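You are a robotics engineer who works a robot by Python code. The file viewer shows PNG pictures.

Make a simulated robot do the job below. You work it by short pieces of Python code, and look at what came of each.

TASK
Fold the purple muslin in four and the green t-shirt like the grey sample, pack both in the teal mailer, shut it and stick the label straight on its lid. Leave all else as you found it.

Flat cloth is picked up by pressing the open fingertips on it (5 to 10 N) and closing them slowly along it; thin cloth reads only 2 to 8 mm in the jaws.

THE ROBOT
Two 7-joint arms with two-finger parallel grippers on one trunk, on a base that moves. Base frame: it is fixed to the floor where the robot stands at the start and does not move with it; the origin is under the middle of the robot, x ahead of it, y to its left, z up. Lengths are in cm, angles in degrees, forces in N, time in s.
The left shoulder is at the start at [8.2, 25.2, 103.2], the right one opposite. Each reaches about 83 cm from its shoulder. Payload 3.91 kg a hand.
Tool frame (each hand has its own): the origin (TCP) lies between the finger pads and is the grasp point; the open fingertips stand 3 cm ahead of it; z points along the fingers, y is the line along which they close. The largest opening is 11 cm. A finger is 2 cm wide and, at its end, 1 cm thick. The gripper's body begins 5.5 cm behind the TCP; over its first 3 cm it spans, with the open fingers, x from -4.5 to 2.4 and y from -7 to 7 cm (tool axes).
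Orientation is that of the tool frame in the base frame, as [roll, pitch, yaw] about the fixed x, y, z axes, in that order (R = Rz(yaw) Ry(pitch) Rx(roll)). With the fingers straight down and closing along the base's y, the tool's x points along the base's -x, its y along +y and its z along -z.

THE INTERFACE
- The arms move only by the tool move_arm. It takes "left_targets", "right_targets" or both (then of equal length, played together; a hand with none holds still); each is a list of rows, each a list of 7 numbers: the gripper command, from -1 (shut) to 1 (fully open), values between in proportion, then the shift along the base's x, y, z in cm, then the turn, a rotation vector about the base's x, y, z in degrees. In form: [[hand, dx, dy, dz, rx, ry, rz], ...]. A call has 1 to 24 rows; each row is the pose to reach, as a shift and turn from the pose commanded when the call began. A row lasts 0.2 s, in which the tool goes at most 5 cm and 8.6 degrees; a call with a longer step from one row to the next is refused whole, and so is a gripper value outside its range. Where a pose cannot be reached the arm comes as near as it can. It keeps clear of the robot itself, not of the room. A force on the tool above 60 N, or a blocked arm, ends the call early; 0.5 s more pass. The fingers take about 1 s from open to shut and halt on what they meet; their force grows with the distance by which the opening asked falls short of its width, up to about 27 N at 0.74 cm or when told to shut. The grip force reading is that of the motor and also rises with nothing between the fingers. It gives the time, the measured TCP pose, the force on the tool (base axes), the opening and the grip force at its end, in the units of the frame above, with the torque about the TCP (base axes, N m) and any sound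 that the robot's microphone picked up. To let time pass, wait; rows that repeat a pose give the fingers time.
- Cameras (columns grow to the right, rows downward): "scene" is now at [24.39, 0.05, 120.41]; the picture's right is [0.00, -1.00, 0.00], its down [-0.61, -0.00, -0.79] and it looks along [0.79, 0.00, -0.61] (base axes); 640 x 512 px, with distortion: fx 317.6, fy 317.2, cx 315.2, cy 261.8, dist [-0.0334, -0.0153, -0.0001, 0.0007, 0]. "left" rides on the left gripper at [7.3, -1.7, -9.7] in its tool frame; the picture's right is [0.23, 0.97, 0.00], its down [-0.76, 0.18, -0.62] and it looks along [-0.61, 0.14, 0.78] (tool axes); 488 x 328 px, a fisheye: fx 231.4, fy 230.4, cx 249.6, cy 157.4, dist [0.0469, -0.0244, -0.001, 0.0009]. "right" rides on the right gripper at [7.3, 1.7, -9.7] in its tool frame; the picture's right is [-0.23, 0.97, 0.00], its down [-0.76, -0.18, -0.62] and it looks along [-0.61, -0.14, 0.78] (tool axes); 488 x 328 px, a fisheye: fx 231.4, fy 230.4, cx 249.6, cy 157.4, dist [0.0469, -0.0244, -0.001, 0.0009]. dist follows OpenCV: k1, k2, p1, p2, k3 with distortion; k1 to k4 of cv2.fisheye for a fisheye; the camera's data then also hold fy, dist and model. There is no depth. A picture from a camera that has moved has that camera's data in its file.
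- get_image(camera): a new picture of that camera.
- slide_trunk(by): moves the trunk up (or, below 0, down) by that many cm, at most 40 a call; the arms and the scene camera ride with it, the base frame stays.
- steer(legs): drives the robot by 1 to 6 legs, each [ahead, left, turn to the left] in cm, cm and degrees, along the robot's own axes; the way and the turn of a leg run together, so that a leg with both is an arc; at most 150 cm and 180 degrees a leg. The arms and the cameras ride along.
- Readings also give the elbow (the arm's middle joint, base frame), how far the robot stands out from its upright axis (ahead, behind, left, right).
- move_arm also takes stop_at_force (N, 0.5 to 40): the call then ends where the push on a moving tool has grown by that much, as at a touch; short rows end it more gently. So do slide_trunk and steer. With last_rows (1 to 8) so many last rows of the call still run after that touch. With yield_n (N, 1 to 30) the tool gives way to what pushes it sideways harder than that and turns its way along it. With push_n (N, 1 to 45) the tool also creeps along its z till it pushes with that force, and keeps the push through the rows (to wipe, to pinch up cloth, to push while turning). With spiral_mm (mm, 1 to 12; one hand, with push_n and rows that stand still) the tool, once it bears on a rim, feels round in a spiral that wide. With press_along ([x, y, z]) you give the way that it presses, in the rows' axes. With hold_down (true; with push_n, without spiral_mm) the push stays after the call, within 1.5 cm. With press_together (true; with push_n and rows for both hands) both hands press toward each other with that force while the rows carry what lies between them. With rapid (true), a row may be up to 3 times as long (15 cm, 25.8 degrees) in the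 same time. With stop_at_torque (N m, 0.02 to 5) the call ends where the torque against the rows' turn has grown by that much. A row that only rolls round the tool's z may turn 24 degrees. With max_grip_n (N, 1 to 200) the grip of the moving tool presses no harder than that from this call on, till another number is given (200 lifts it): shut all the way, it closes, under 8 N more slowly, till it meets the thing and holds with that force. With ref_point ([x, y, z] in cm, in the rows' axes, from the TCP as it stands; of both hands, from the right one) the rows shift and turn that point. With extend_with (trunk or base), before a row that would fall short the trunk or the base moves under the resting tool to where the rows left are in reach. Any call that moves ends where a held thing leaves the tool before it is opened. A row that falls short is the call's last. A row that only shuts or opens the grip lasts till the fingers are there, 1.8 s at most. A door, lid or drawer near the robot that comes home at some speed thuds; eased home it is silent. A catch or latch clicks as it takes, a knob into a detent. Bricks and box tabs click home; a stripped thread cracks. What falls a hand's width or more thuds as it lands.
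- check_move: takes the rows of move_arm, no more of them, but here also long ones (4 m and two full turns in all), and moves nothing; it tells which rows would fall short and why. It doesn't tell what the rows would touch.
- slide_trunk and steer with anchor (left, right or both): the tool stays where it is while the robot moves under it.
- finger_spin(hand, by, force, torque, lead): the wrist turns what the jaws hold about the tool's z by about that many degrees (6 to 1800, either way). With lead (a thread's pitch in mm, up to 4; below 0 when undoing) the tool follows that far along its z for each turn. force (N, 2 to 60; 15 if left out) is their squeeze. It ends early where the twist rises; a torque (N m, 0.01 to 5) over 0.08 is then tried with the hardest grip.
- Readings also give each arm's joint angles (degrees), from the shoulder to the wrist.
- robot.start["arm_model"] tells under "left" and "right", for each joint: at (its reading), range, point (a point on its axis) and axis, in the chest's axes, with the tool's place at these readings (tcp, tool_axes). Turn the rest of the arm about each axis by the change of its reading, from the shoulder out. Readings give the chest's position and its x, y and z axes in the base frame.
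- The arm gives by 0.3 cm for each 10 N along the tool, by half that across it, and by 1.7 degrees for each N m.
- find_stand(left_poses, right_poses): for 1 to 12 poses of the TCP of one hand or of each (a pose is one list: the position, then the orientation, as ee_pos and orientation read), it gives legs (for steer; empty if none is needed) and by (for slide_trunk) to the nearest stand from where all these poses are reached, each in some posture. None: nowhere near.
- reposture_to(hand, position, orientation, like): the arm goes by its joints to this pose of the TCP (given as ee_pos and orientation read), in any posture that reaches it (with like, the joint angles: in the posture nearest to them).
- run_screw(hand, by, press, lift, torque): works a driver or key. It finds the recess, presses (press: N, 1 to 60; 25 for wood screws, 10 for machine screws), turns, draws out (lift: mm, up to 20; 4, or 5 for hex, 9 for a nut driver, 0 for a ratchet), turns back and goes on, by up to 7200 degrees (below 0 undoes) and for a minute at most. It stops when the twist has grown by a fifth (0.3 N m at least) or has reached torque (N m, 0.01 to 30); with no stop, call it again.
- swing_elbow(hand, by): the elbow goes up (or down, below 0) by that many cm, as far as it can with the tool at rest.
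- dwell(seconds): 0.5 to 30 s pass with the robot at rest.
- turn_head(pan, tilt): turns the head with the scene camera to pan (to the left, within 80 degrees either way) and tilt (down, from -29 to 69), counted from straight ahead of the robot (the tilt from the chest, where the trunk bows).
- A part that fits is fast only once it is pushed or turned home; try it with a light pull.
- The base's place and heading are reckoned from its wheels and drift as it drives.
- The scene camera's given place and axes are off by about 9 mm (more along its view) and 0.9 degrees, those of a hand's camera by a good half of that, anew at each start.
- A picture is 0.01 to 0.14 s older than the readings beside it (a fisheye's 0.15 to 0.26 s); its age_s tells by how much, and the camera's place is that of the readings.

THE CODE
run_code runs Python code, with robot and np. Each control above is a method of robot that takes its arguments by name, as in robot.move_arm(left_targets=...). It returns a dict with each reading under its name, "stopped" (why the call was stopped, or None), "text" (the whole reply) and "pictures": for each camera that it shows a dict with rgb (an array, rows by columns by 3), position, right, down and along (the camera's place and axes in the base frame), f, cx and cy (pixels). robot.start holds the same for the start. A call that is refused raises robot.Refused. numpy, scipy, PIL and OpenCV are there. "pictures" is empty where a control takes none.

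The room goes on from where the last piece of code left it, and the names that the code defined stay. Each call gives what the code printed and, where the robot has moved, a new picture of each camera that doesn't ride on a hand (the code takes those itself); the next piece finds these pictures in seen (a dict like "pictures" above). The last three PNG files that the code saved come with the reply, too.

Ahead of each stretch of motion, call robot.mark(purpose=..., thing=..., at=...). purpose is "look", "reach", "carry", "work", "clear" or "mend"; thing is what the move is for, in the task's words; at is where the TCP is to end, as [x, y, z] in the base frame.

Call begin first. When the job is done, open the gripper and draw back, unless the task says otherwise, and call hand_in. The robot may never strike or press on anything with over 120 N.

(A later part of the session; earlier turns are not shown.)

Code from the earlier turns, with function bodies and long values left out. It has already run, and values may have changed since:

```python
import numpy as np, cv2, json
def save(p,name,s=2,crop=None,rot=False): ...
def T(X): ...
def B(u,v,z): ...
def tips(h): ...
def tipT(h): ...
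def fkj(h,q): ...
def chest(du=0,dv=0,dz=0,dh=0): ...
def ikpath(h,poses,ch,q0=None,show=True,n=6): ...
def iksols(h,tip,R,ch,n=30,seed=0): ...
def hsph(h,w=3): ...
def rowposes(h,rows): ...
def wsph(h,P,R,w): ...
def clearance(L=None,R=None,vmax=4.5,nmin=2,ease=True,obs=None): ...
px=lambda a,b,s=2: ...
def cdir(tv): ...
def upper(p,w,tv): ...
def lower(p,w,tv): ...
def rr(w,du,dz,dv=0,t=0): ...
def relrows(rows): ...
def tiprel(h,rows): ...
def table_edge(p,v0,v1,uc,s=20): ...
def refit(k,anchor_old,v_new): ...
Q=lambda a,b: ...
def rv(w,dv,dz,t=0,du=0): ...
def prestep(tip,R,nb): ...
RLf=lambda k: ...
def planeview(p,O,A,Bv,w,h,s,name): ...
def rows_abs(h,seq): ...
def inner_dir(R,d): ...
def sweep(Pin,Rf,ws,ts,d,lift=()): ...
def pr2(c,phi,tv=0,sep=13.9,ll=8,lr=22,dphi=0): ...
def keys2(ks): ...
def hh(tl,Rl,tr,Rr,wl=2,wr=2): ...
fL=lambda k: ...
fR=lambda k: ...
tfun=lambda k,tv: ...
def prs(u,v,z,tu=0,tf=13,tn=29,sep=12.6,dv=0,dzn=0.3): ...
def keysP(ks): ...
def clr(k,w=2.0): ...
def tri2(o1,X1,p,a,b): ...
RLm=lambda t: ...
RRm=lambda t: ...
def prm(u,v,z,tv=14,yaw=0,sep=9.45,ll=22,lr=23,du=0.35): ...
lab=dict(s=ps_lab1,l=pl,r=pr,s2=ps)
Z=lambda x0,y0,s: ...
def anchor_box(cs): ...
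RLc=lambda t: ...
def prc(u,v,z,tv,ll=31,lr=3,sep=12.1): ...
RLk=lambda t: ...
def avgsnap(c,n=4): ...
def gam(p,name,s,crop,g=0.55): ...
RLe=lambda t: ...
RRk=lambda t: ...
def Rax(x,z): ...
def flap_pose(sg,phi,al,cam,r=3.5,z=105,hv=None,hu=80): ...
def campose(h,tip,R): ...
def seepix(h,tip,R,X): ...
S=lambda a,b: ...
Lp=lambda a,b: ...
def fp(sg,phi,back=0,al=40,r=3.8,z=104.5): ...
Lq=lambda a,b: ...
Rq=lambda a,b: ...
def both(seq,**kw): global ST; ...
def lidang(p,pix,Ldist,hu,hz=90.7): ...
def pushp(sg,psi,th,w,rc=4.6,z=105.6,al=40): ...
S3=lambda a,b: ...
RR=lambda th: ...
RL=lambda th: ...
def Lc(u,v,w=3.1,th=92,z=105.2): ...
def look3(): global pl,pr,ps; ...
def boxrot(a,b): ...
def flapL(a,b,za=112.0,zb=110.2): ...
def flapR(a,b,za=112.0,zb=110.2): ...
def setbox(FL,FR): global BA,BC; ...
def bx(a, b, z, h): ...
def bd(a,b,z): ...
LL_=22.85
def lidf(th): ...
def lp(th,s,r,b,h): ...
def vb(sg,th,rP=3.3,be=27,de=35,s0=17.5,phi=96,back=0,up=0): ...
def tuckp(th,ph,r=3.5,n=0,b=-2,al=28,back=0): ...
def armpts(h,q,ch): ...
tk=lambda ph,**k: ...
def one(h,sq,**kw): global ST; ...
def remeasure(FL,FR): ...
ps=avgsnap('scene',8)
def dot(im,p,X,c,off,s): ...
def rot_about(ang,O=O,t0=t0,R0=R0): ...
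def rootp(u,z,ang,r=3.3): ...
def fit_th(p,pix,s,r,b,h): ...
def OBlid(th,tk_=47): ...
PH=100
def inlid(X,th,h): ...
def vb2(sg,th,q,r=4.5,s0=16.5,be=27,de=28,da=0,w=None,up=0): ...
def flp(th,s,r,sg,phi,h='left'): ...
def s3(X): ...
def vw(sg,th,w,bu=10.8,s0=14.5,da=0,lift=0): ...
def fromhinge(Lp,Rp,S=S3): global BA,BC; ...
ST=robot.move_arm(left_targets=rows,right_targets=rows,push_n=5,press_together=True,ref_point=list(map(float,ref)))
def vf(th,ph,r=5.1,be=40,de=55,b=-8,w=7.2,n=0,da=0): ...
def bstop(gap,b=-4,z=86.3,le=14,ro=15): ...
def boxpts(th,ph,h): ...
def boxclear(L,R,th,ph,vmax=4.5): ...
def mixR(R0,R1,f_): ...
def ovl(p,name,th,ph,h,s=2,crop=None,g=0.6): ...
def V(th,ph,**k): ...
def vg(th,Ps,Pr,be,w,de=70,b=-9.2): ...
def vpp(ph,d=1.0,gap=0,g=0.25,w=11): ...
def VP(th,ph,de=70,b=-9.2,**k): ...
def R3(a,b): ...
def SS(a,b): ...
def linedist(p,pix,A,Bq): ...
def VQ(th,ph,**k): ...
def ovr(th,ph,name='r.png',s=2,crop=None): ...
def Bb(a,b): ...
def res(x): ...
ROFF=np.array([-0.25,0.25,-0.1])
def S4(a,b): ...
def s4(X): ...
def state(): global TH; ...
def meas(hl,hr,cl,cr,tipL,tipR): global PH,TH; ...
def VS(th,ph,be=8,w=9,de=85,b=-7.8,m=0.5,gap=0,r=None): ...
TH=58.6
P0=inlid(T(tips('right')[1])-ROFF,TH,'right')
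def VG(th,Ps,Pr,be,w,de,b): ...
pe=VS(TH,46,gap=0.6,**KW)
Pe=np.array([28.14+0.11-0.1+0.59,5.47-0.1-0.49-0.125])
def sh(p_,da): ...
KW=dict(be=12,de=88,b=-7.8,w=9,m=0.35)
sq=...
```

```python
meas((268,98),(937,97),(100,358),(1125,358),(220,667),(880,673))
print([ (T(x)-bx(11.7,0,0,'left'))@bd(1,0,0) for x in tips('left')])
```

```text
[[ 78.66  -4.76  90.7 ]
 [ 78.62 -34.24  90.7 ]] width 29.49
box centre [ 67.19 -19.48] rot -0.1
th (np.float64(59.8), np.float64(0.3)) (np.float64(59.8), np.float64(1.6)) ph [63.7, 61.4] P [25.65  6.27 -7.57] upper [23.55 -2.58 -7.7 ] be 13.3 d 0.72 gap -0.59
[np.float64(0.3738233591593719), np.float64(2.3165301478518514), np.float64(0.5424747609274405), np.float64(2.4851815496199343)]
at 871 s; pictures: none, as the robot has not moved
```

```python
KW=dict(be=13,de=88,b=-7.7,w=9,m=0.95)
print(VS(59.8,68.4,**KW)[0],tipT('right'))
sq=[sh(VS(th,ph,**KW),da) for th,ph,da in((59.9,71,0.05),(60.2,75,0.15),(60.6,80,0.2),(61,85,0.2),(61.4,90,0.2),(61.8,95,0.2),(62.2,99,0.2),(62.5,101.5,0.2),(62.5,102,0.2))]
robot.mark(purpose='work',thing='teal mailer tuck flap',at=list(map(float,B(*sq[-1][0]))))
if one('right',sq,stop_at_force=12): state()
```

```text
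[ 55.72 -27.58 102.17] [ 55.62 -27.5  102.07]
l tip [ 80.34 -23.58  86.69] ori [-154.9, -12.1, -166.7] F [ 3.89 -0.11  0.2 ] M [0.04 0.05 0.17] w 10.99 gf 0.2 q7 -147.2 elb [ 60.   2. 109.]
r tip [ 58.65 -27.58  98.81] ori [91.5, -41.0, -162.8] F [-2.96 -2.34  5.8 ] M [-0.52  0.16  0.16] w 9.14 gf 0.8 q7 -144.3 elb [ 38. -73. 103.]
t 873.2 base [ 21.66 -18.3 ] 19.8 stopped None []
at 873 s; pictures: scene, r.png, a.png, b.png
```

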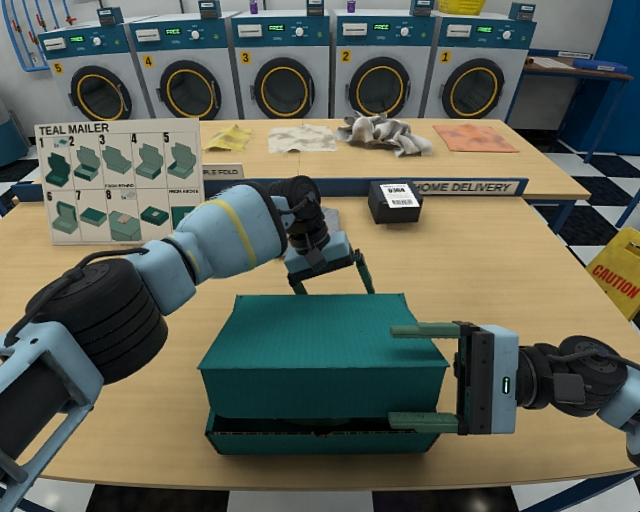

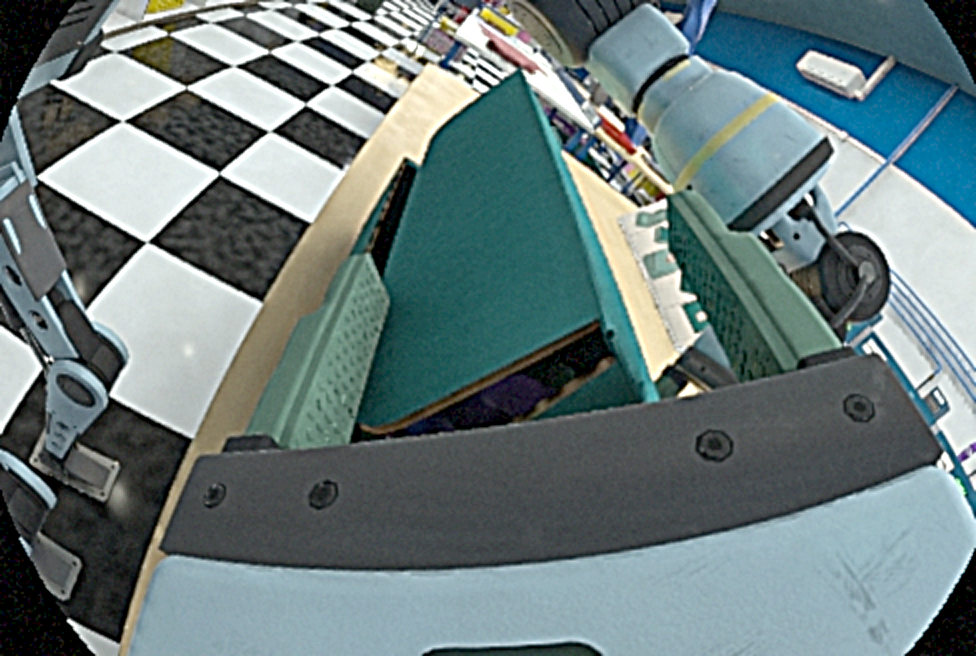

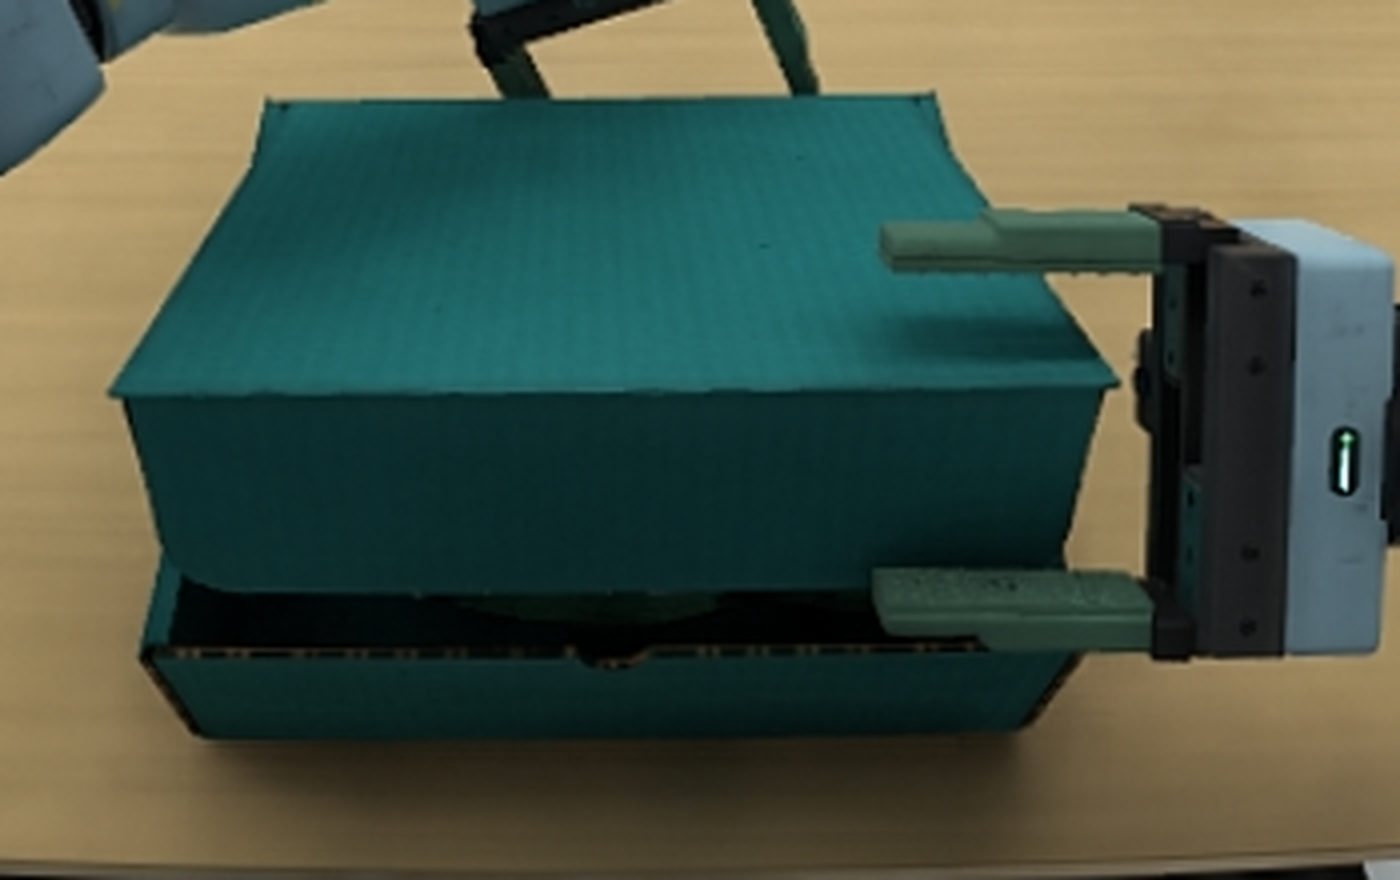

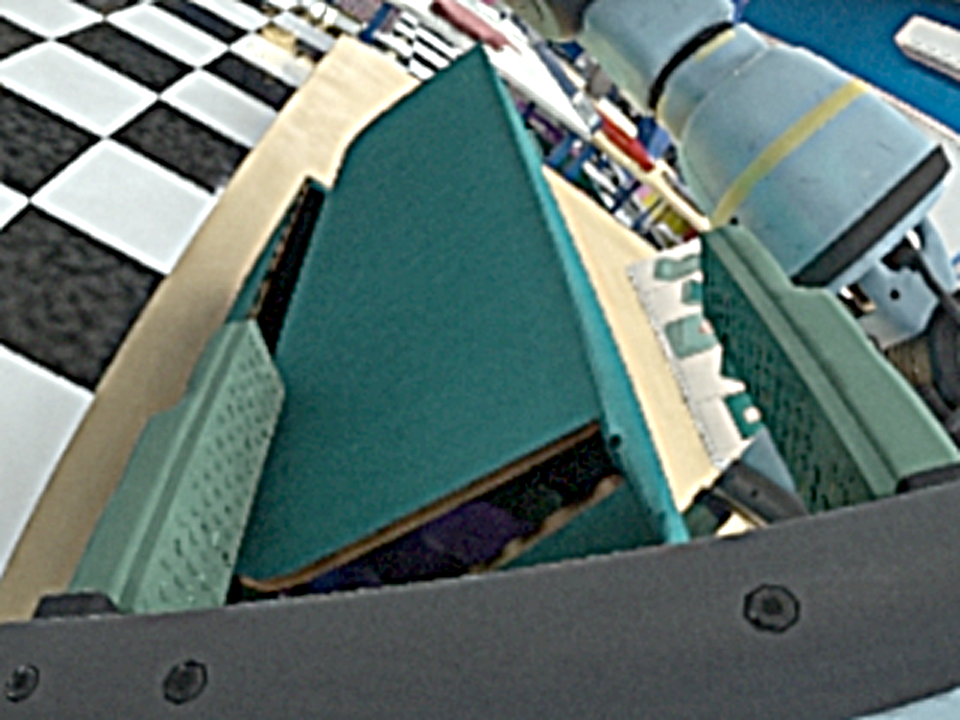

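```python
meas((267,99),(935,93),(108,393),(1121,383),(235,592),(860,592))
remeasure(((139/4)*3,(658/4+180)*3),((1083/4)*3,(650/4+180)*3))
fromhinge((267,99),(935,93),S4)
for ph in (95,100,103,106): print(ph,round(np.hypot(LL_+7.6*np.cos(np.radians(ph)),7.6*np.sin(np.radians(ph))),2))
ovr(TH,PH,'r.png',3,(100,0,420,260))
```

```text
[[ 78.64  -4.69  90.7 ]
 [ 78.89 -34.22  90.7 ]] width 29.52
box centre [ 67.32 -19.55] rot 0.5
th (np.float64(62.4), np.float64(1.0)) (np.float64(62.2), np.float64(0.9)) ph [98.6, 97.4] P [21.68  6.74 -7.51] upper [19.58 -2.15 -7.58] be 13.4 d 0.07 gap -0.85
[[ 55.4   -4.86  90.6 ]
 [ 55.63 -34.3   90.6 ]] width 29.44
box centre [ 67.21 -19.49] rot 0.5
[[ 78.64  -4.69  90.7 ]
 [ 78.89 -34.22  90.7 ]] width 29.52
box centre [ 67.32 -19.55] rot 0.5
95 23.44
100 22.79
103 22.4
106 22.0
at 873 s; pictures: r.png
```

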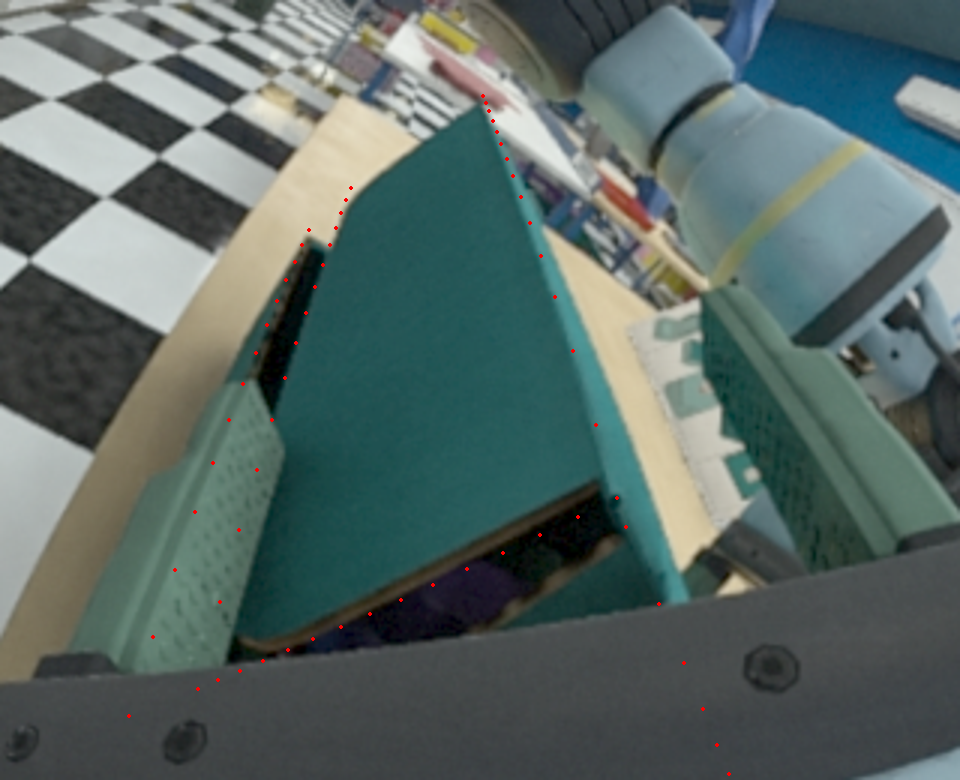

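```python
def VT(th,ph,be,r=None,w=9):
    p=np.radians(ph)
    if r is None: r=(w*np.cos(np.radians(be))-0.05+0.15*np.cos(p))/np.sin(p)
    return VS(th,ph,be=be,w=w,de=88,b=-7.6,r=r)
print(VT(62.3,101,13.4,r=6.84)[0],tipT('right'))
sq=[VT(62.4,103,19,r=6.8),VT(62.6,104.5,26,r=6.8),VT(62.8,105,33,r=6.8),VT(63,105,39,r=6.8),VT(63.4,105,43),VT(64,105,46.5),VT(65,105,50),VT(66,105,53),VT(67.3,105,55),VT(68.6,105,55),VT(69.3,105,55),VT(69.5,105,55)]
robot.mark(purpose='work',thing='teal mailer tuck flap',at=list(map(float,B(*sq[-1][0]))))
if one('right',sq,stop_at_force=14): state()
```

```text
[ 58.6  -27.64  98.76] [ 58.65 -27.58  98.81]
l tip [ 80.31 -23.56  86.7 ] ori [-154.9, -12.1, -166.7] F [ 3.79 -0.08  0.1 ] M [0.03 0.05 0.16] w 10.99 gf 0.1 q7 -147.1 elb [ 60.   2. 109.]
r tip [ 60.76 -27.54  95.58] ori [98.0, -74.5, -167.6] F [-3.42 -1.54  7.7 ] M [-0.42 -0.18  0.08] w 8.99 gf 2.5 q7 -116.4 elb [ 40. -72. 102.]
t 876.3 base [ 21.66 -18.3 ] 19.8 stopped None []
at 876 s; pictures: scene, r.png, a.png, b.png
```

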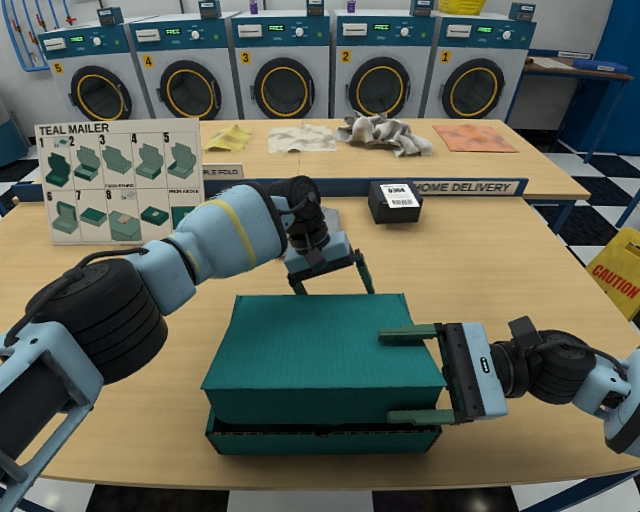

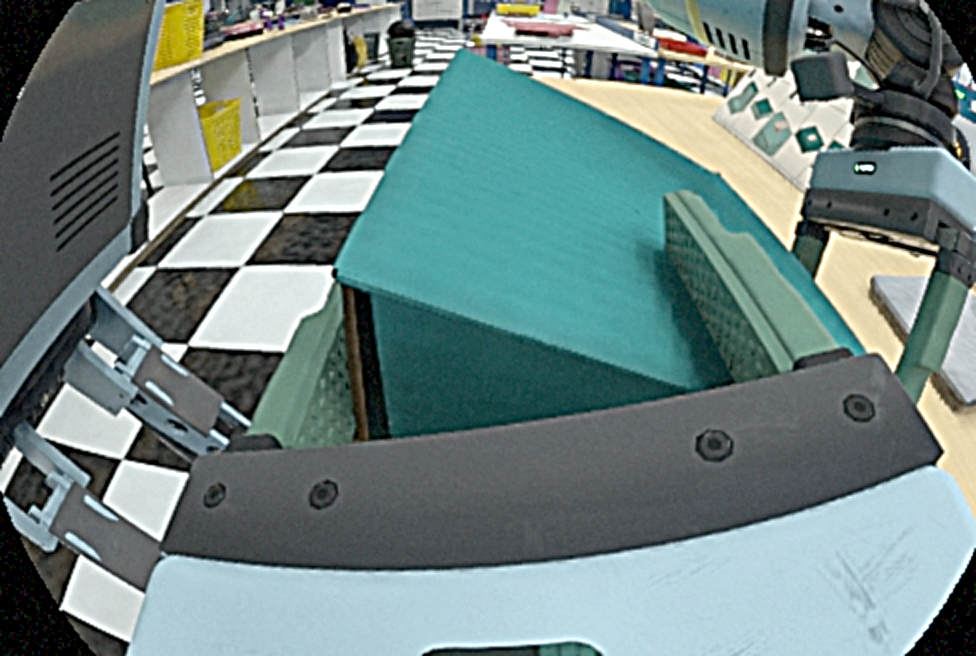

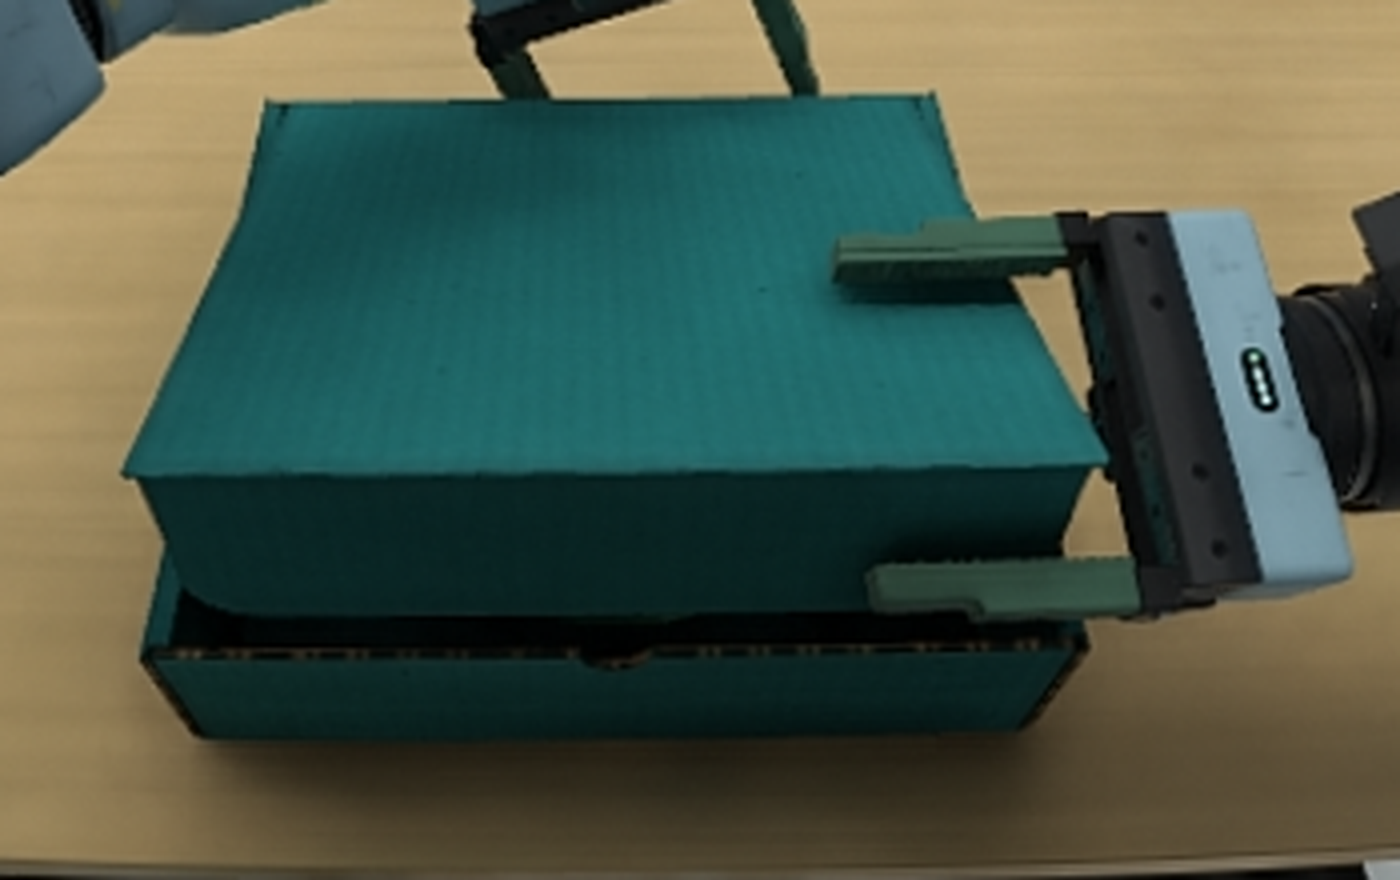

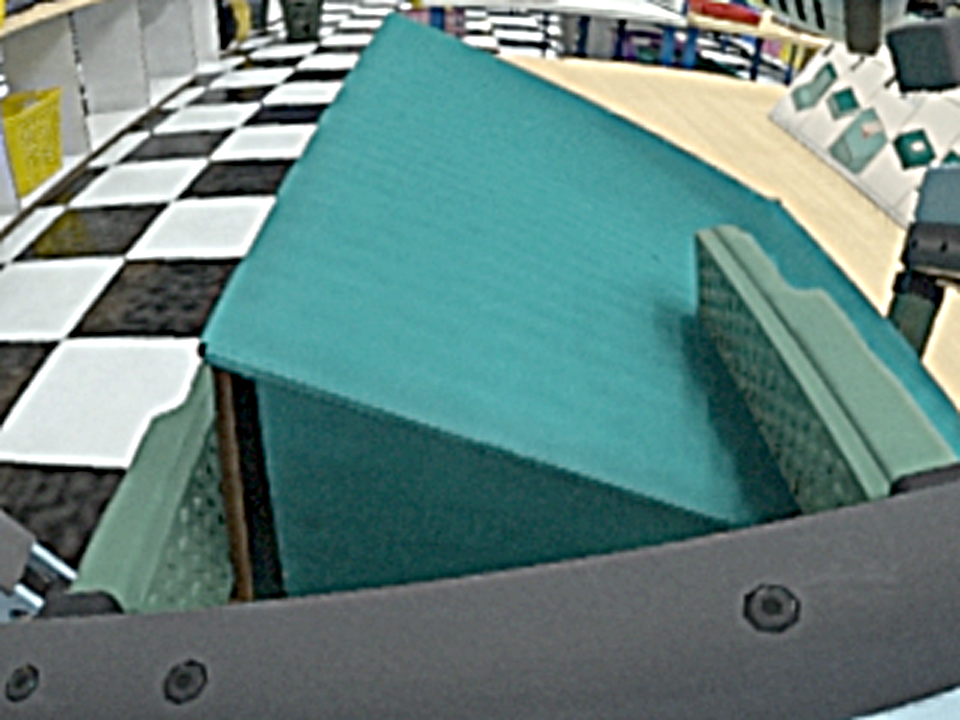

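```python
meas((267,99),(935,93),(122,474),(1108,463),(250,615),(860,611))
sq=[VT(th,105,55) for th in (70.5,71.7,73,74,74.3)]
robot.mark(purpose='work',thing='teal mailer lid',at=list(map(float,B(*sq[-1][0]))))
if one('right',sq,stop_at_force=6): state()
```

```text
[[ 78.64  -4.68  90.7 ]
 [ 78.9  -34.21  90.7 ]] width 29.54
box centre [ 67.32 -19.55] rot 0.5
th (np.float64(69.0), np.float64(0.8)) (np.float64(69.0), np.float64(0.9)) ph [103.3, 103.2] P [21.6   5.26 -7.57] upper [14.35 -0.06 -7.49] be 53.7 d -1.96 gap -1.01
l tip [ 80.32 -23.58  86.71] ori [-154.9, -12.1, -166.6] F [ 3.92 -0.02  0.3 ] M [0.01 0.04 0.19] w 10.99 gf 0.1 q7 -147.0 elb [ 60.   2. 109.]
r tip [ 60.45 -27.59  93.98] ori [95.2, -70.5, -165.6] F [-4.55 -1.14  7.1 ] M [-0.42 -0.11  0.22] w 8.95 gf 2.5 q7 -124.1 elb [ 40. -72. 102.]
t 877.7 base [ 21.66 -18.3 ] 19.8 stopped None []
at 878 s; pictures: scene, r.png, a.png, b.png
```

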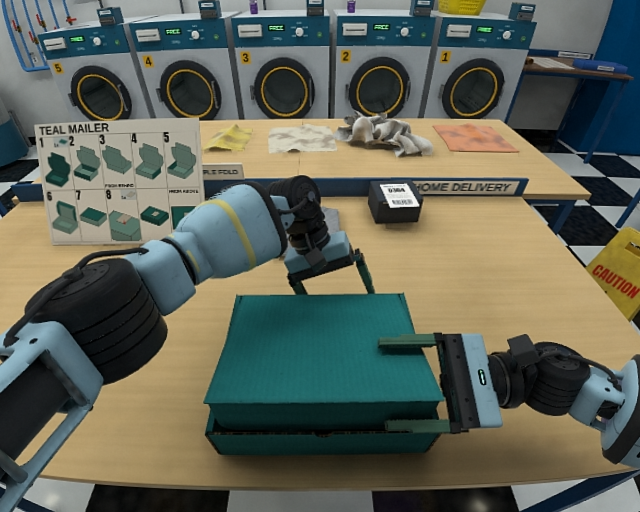

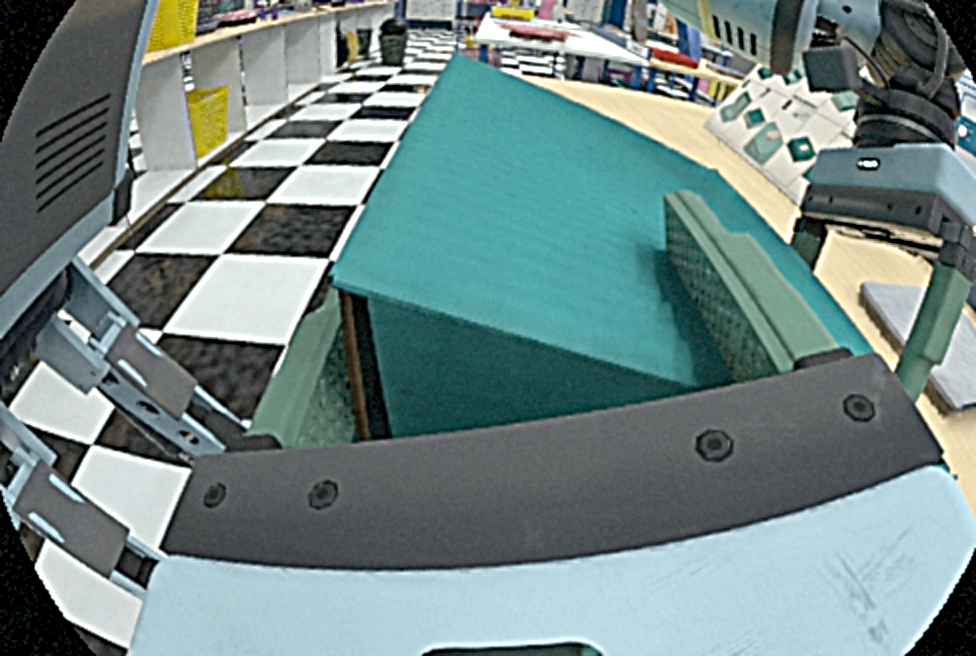

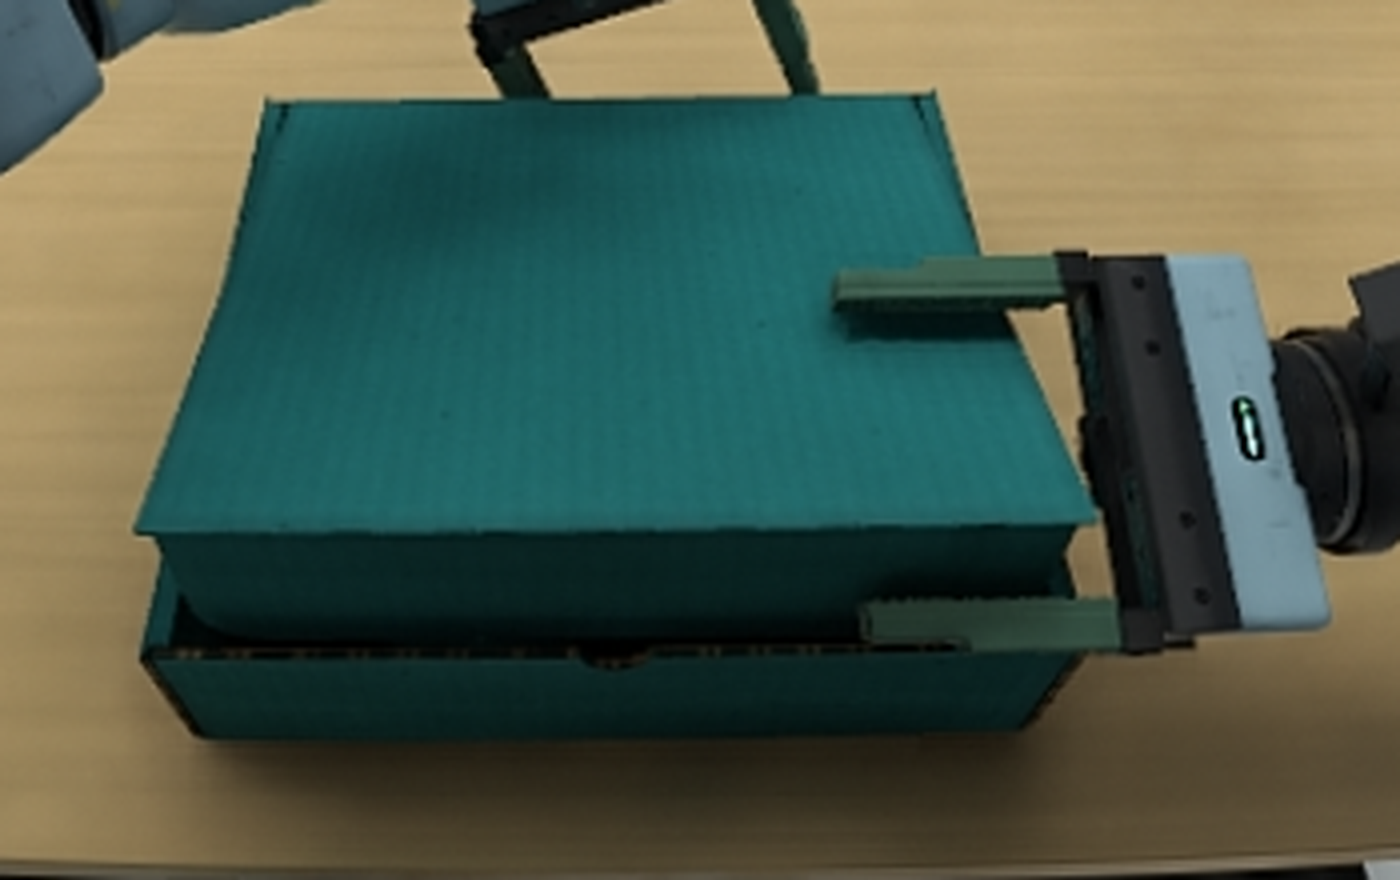

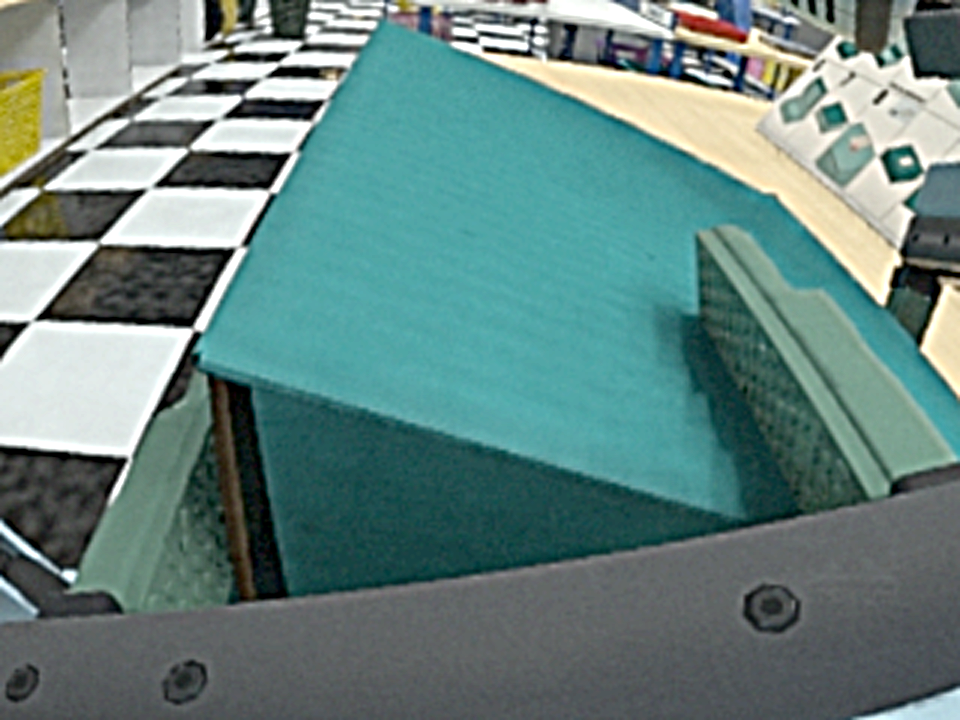

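```python
def VU(th,be,w,de,s=14.35,b=-7.6,g=0.05):
    bb=np.radians(be); return VG(th,s+w*np.sin(bb),w*np.cos(bb)-g,be,w,de,b)
print(VU(74.3,55,9,88)[0],tipT('right'))
sq=[VU(74.4,59,10,87),VU(74.8,63,11,86),VU(76,66,11,85),VU(78,69,11,84),VU(80.5,72,11,83),VU(83,75,11,82),VU(85.5,78,11,81),VU(87.5,80,11,80)]
robot.mark(purpose='work',thing='teal mailer lid',at=list(map(float,B(*VU(90,82,11,80)[0]))))
if one('right',sq,stop_at_force=14): state()
```

```text
[ 60.36 -27.62  93.99] [ 60.45 -27.59  93.98]
l tip [ 80.27 -23.59  86.68] ori [-154.9, -12.1, -167.0] F [ 0.28 -0.1   0.3 ] M [ 0.04  0.02 -0.03] w 10.99 gf 0.0 q7 -147.3 elb [ 60.   2. 109.]
r tip [ 58.94 -27.57  91.54] ori [143.5, -77.5, 145.5] F [ 0.76 -2.93  6.4 ] M [-0.31 -0.18  0.06] w 10.99 gf 0.0 q7 -106.4 elb [ 40. -73. 104.]
t 879.9 base [ 21.66 -18.3 ] 19.8 stopped None []
at 880 s; pictures: scene, r.png, a.png, b.png
```

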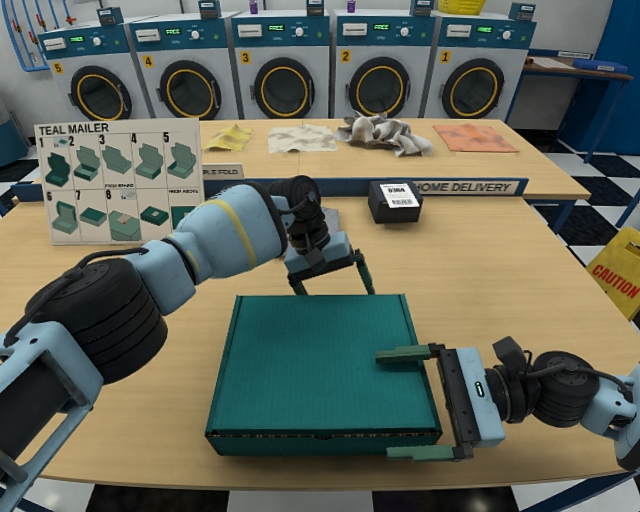

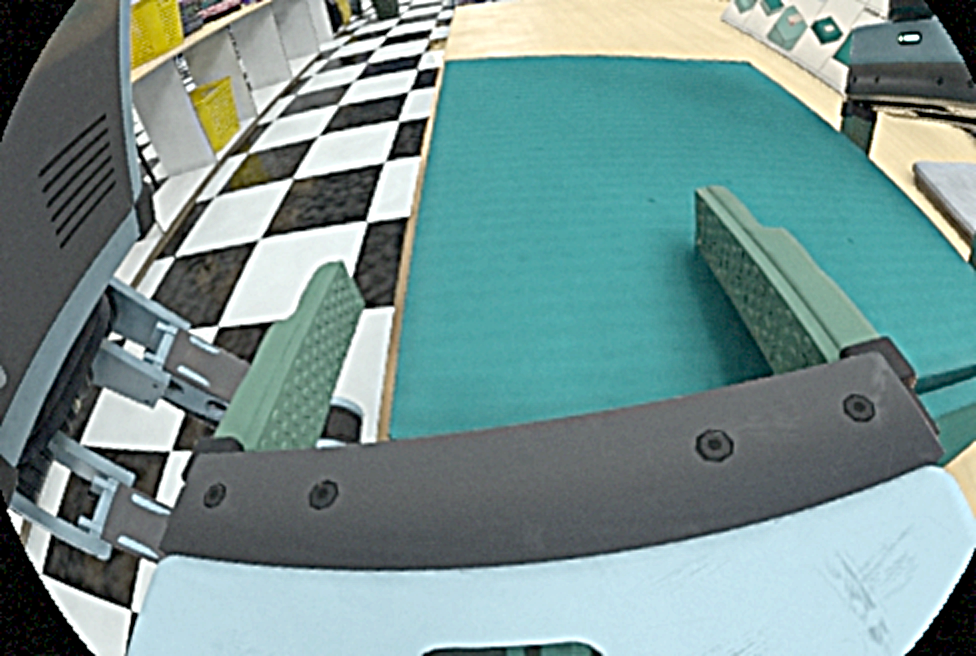

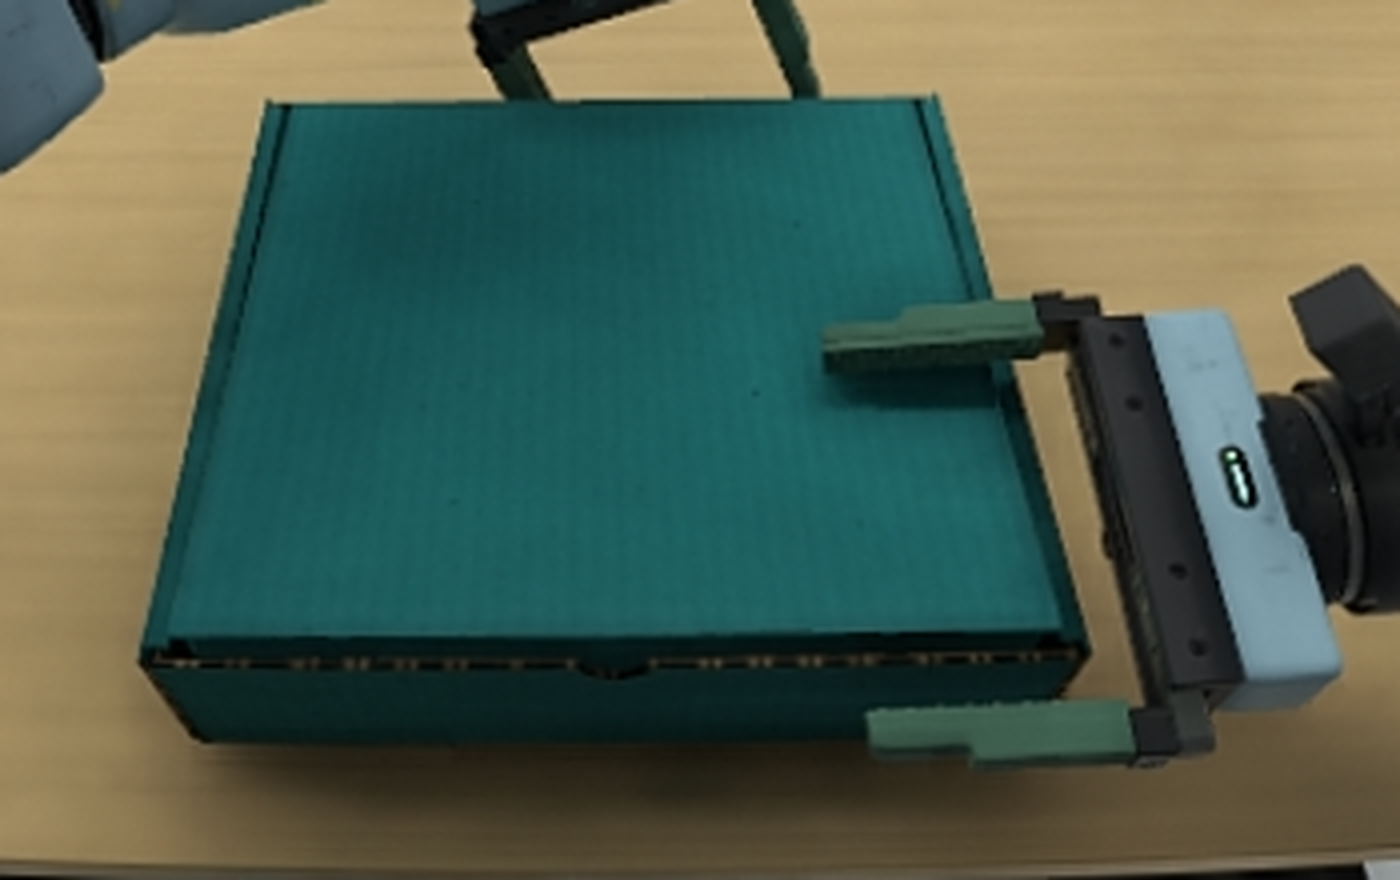

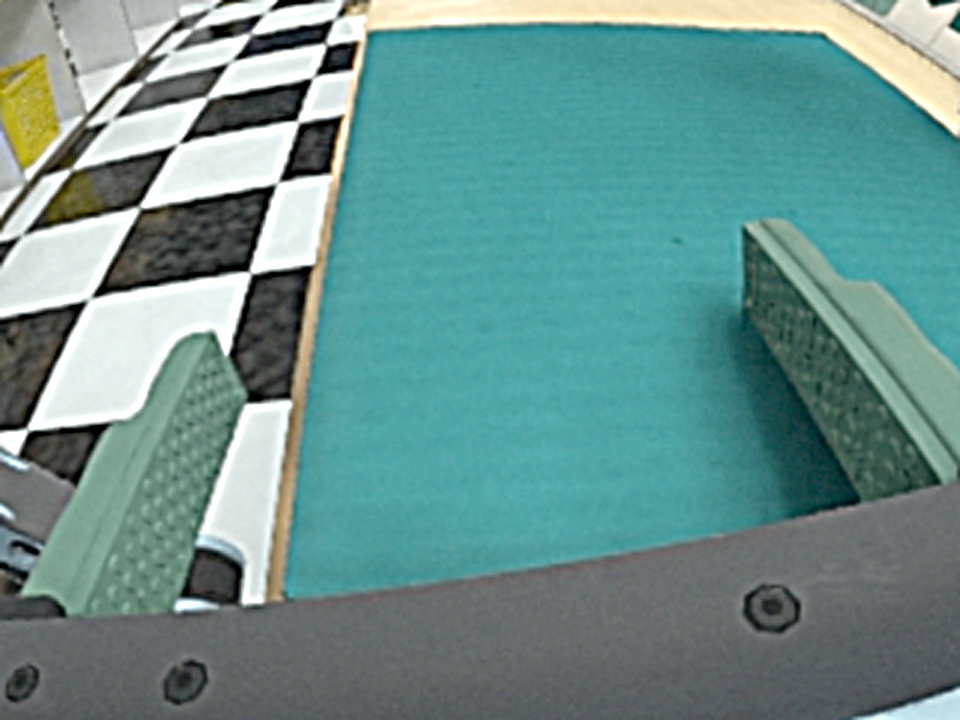

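```python
fromhinge((268,99),(937,95),S4); print(fit_th(ps,S4(166,640),22.85,0,13.6,'left'),fit_th(ps,S4(1063,632),22.85,0,-13.6,'left'),inlid(T(tips('right')[3])-ROFF,87,'right'))
sq=[VU(th,80+(th-87.5),11,80) for th in (88.2,88.9,89.5,90,90.5,90.9,91.1)]
if one('right',sq,stop_at_force=7): state(); print(ST['text'][-300:])
```

```text
[[ 78.6   -4.76  90.7 ]
 [ 78.74 -34.27  90.7 ]] width 29.51
box centre [ 67.22 -19.57] rot 0.3
(np.float64(89.0), np.float64(2.6)) (np.float64(88.0), np.float64(3.0)) [14.1   0.07 -7.71]
l tip [ 80.28 -23.59  86.67] ori [-154.9, -12.1, -167.0] F [ 0.6  -0.11  0.2 ] M [ 0.05  0.06 -0.04] w 10.99 gf 0.0 q7 -147.3 elb [ 60.   2. 109.]
r tip [ 58.68 -27.5   90.59] ori [142.2, -77.4, 147.2] F [ 0.6  -1.59  6.5 ] M [-0.34 -0.18  0.06] w 10.99 gf 0.2 q7 -108.2 elb [ 40. -72. 103.]
t 881.5 base [ 21.66 -18.3 ] 19.8 stopped None []
f: [340.0, -100.0]
trunk travel left (down, up): [-41.4, 10.0]
robot x, y, heading: [24.4, -11.88, 19.8]
stands out: [70.0, 28.0, 31.0, 61.0]
chest position: [28.25, -10.84, 116.02]
chest axes: [[0.8505, 0.3057, -0.4281], [-0.3383, 0.9411, 0.0], [0.4028, 0.1448, 0.9037]]
head pan, tilt: [-0.1, 42.0]
at 882 s; pictures: scene, r.png, a.png, b.png
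```

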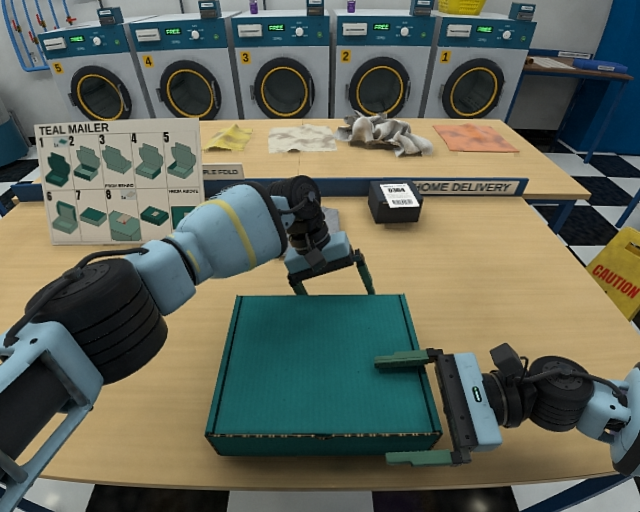

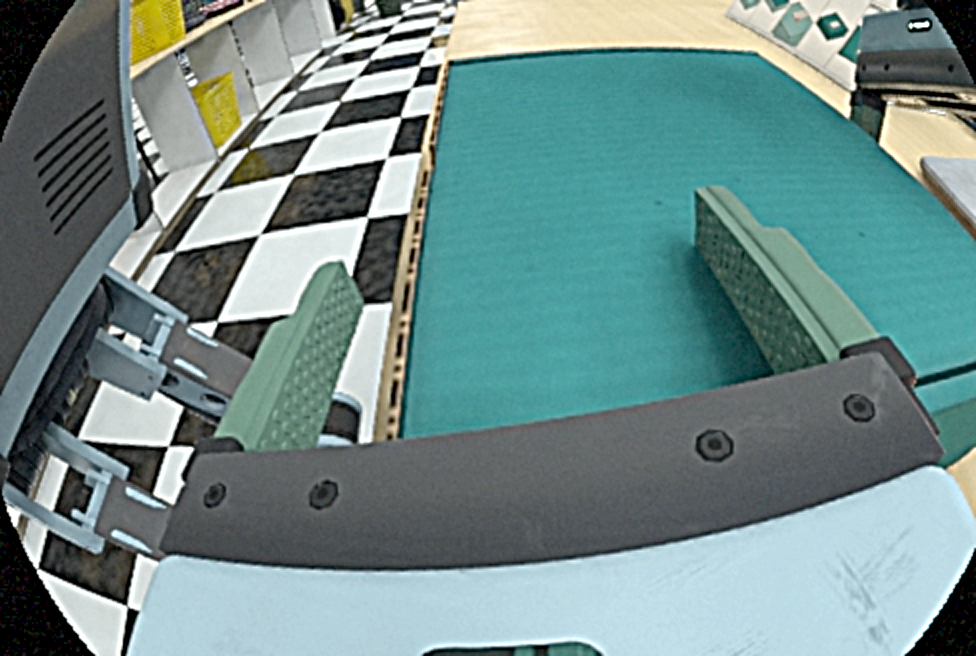

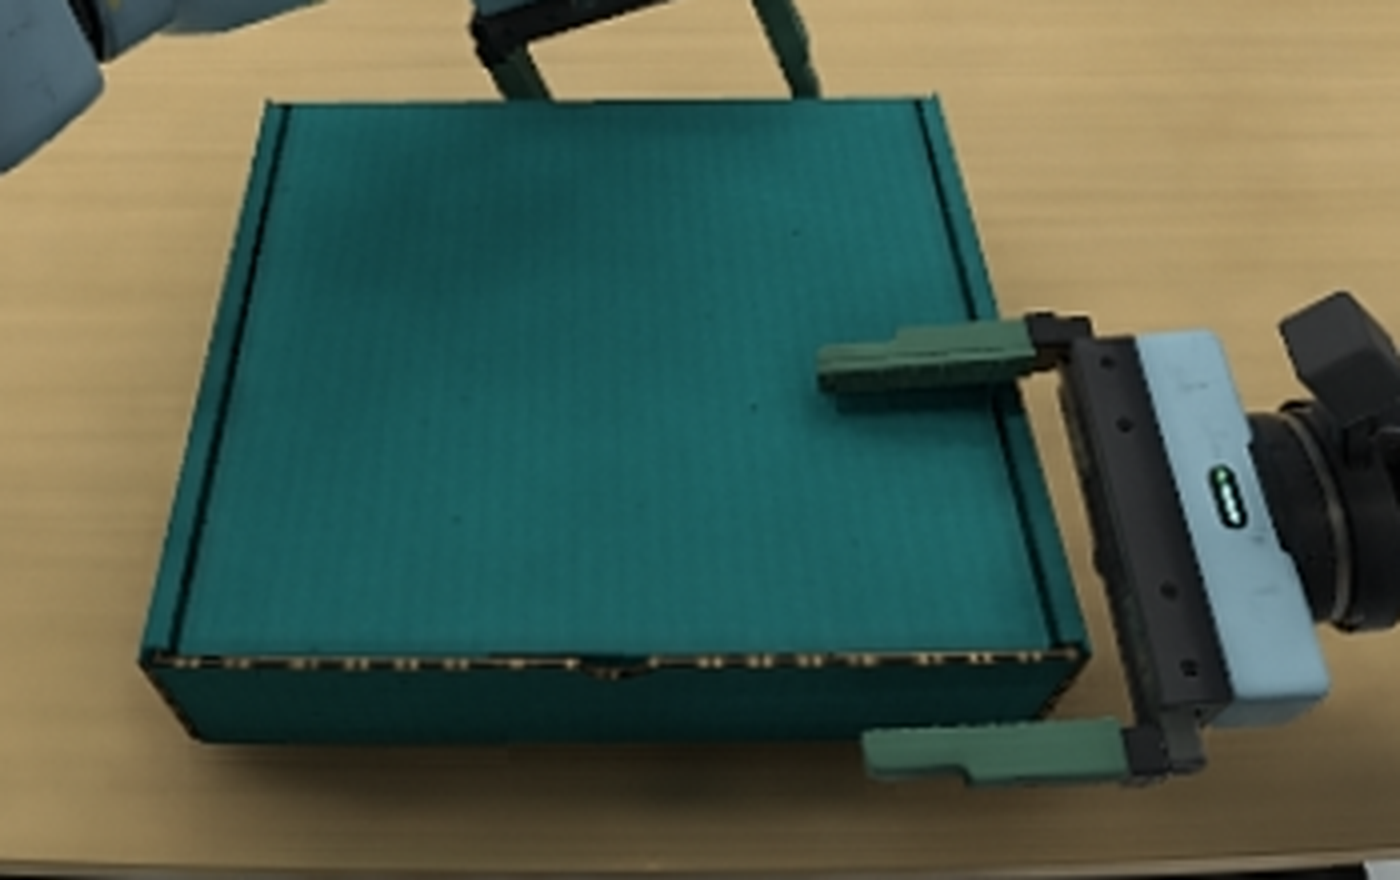

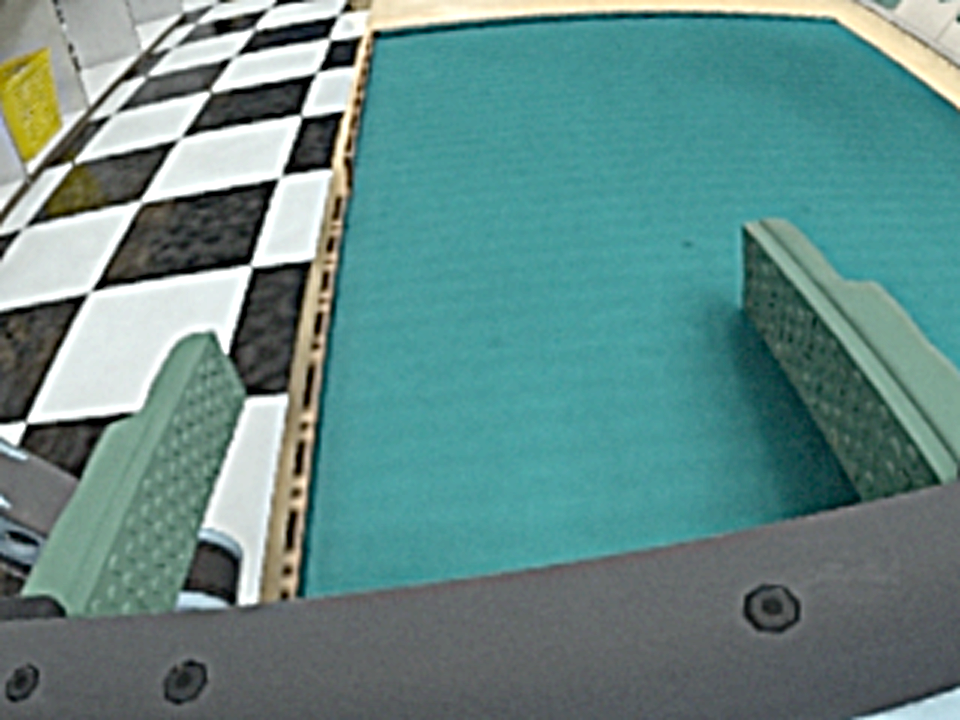

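```python
print(lab.keys())
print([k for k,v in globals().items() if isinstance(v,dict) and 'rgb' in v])
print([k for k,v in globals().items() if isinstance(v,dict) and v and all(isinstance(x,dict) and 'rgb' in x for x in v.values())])
import os; print(os.listdir('.'))
for k in lab: print(k,T(lab[k]['position']).round(0))
save(avgsnap('scene',6),'s.png',7,(30,112,215,250)); gam(lab['r4'],'a.png',2,(0,0,488,328),g=0.8); gam(lab['r3'],'b.png',2,(0,0,488,328),g=0.8)
```

```text
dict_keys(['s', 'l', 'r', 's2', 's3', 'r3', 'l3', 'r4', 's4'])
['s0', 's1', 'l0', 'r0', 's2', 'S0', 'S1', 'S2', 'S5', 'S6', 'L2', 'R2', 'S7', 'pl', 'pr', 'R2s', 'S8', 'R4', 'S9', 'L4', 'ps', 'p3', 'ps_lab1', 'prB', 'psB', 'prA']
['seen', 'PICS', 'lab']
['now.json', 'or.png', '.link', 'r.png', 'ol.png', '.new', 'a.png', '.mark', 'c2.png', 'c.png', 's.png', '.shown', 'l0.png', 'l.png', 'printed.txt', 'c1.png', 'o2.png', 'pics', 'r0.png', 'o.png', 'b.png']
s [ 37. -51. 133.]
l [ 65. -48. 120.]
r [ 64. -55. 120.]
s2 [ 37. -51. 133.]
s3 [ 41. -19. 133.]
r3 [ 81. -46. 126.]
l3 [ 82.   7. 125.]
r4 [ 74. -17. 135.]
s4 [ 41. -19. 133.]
at 882 s; pictures: s.png, a.png, b.png
```

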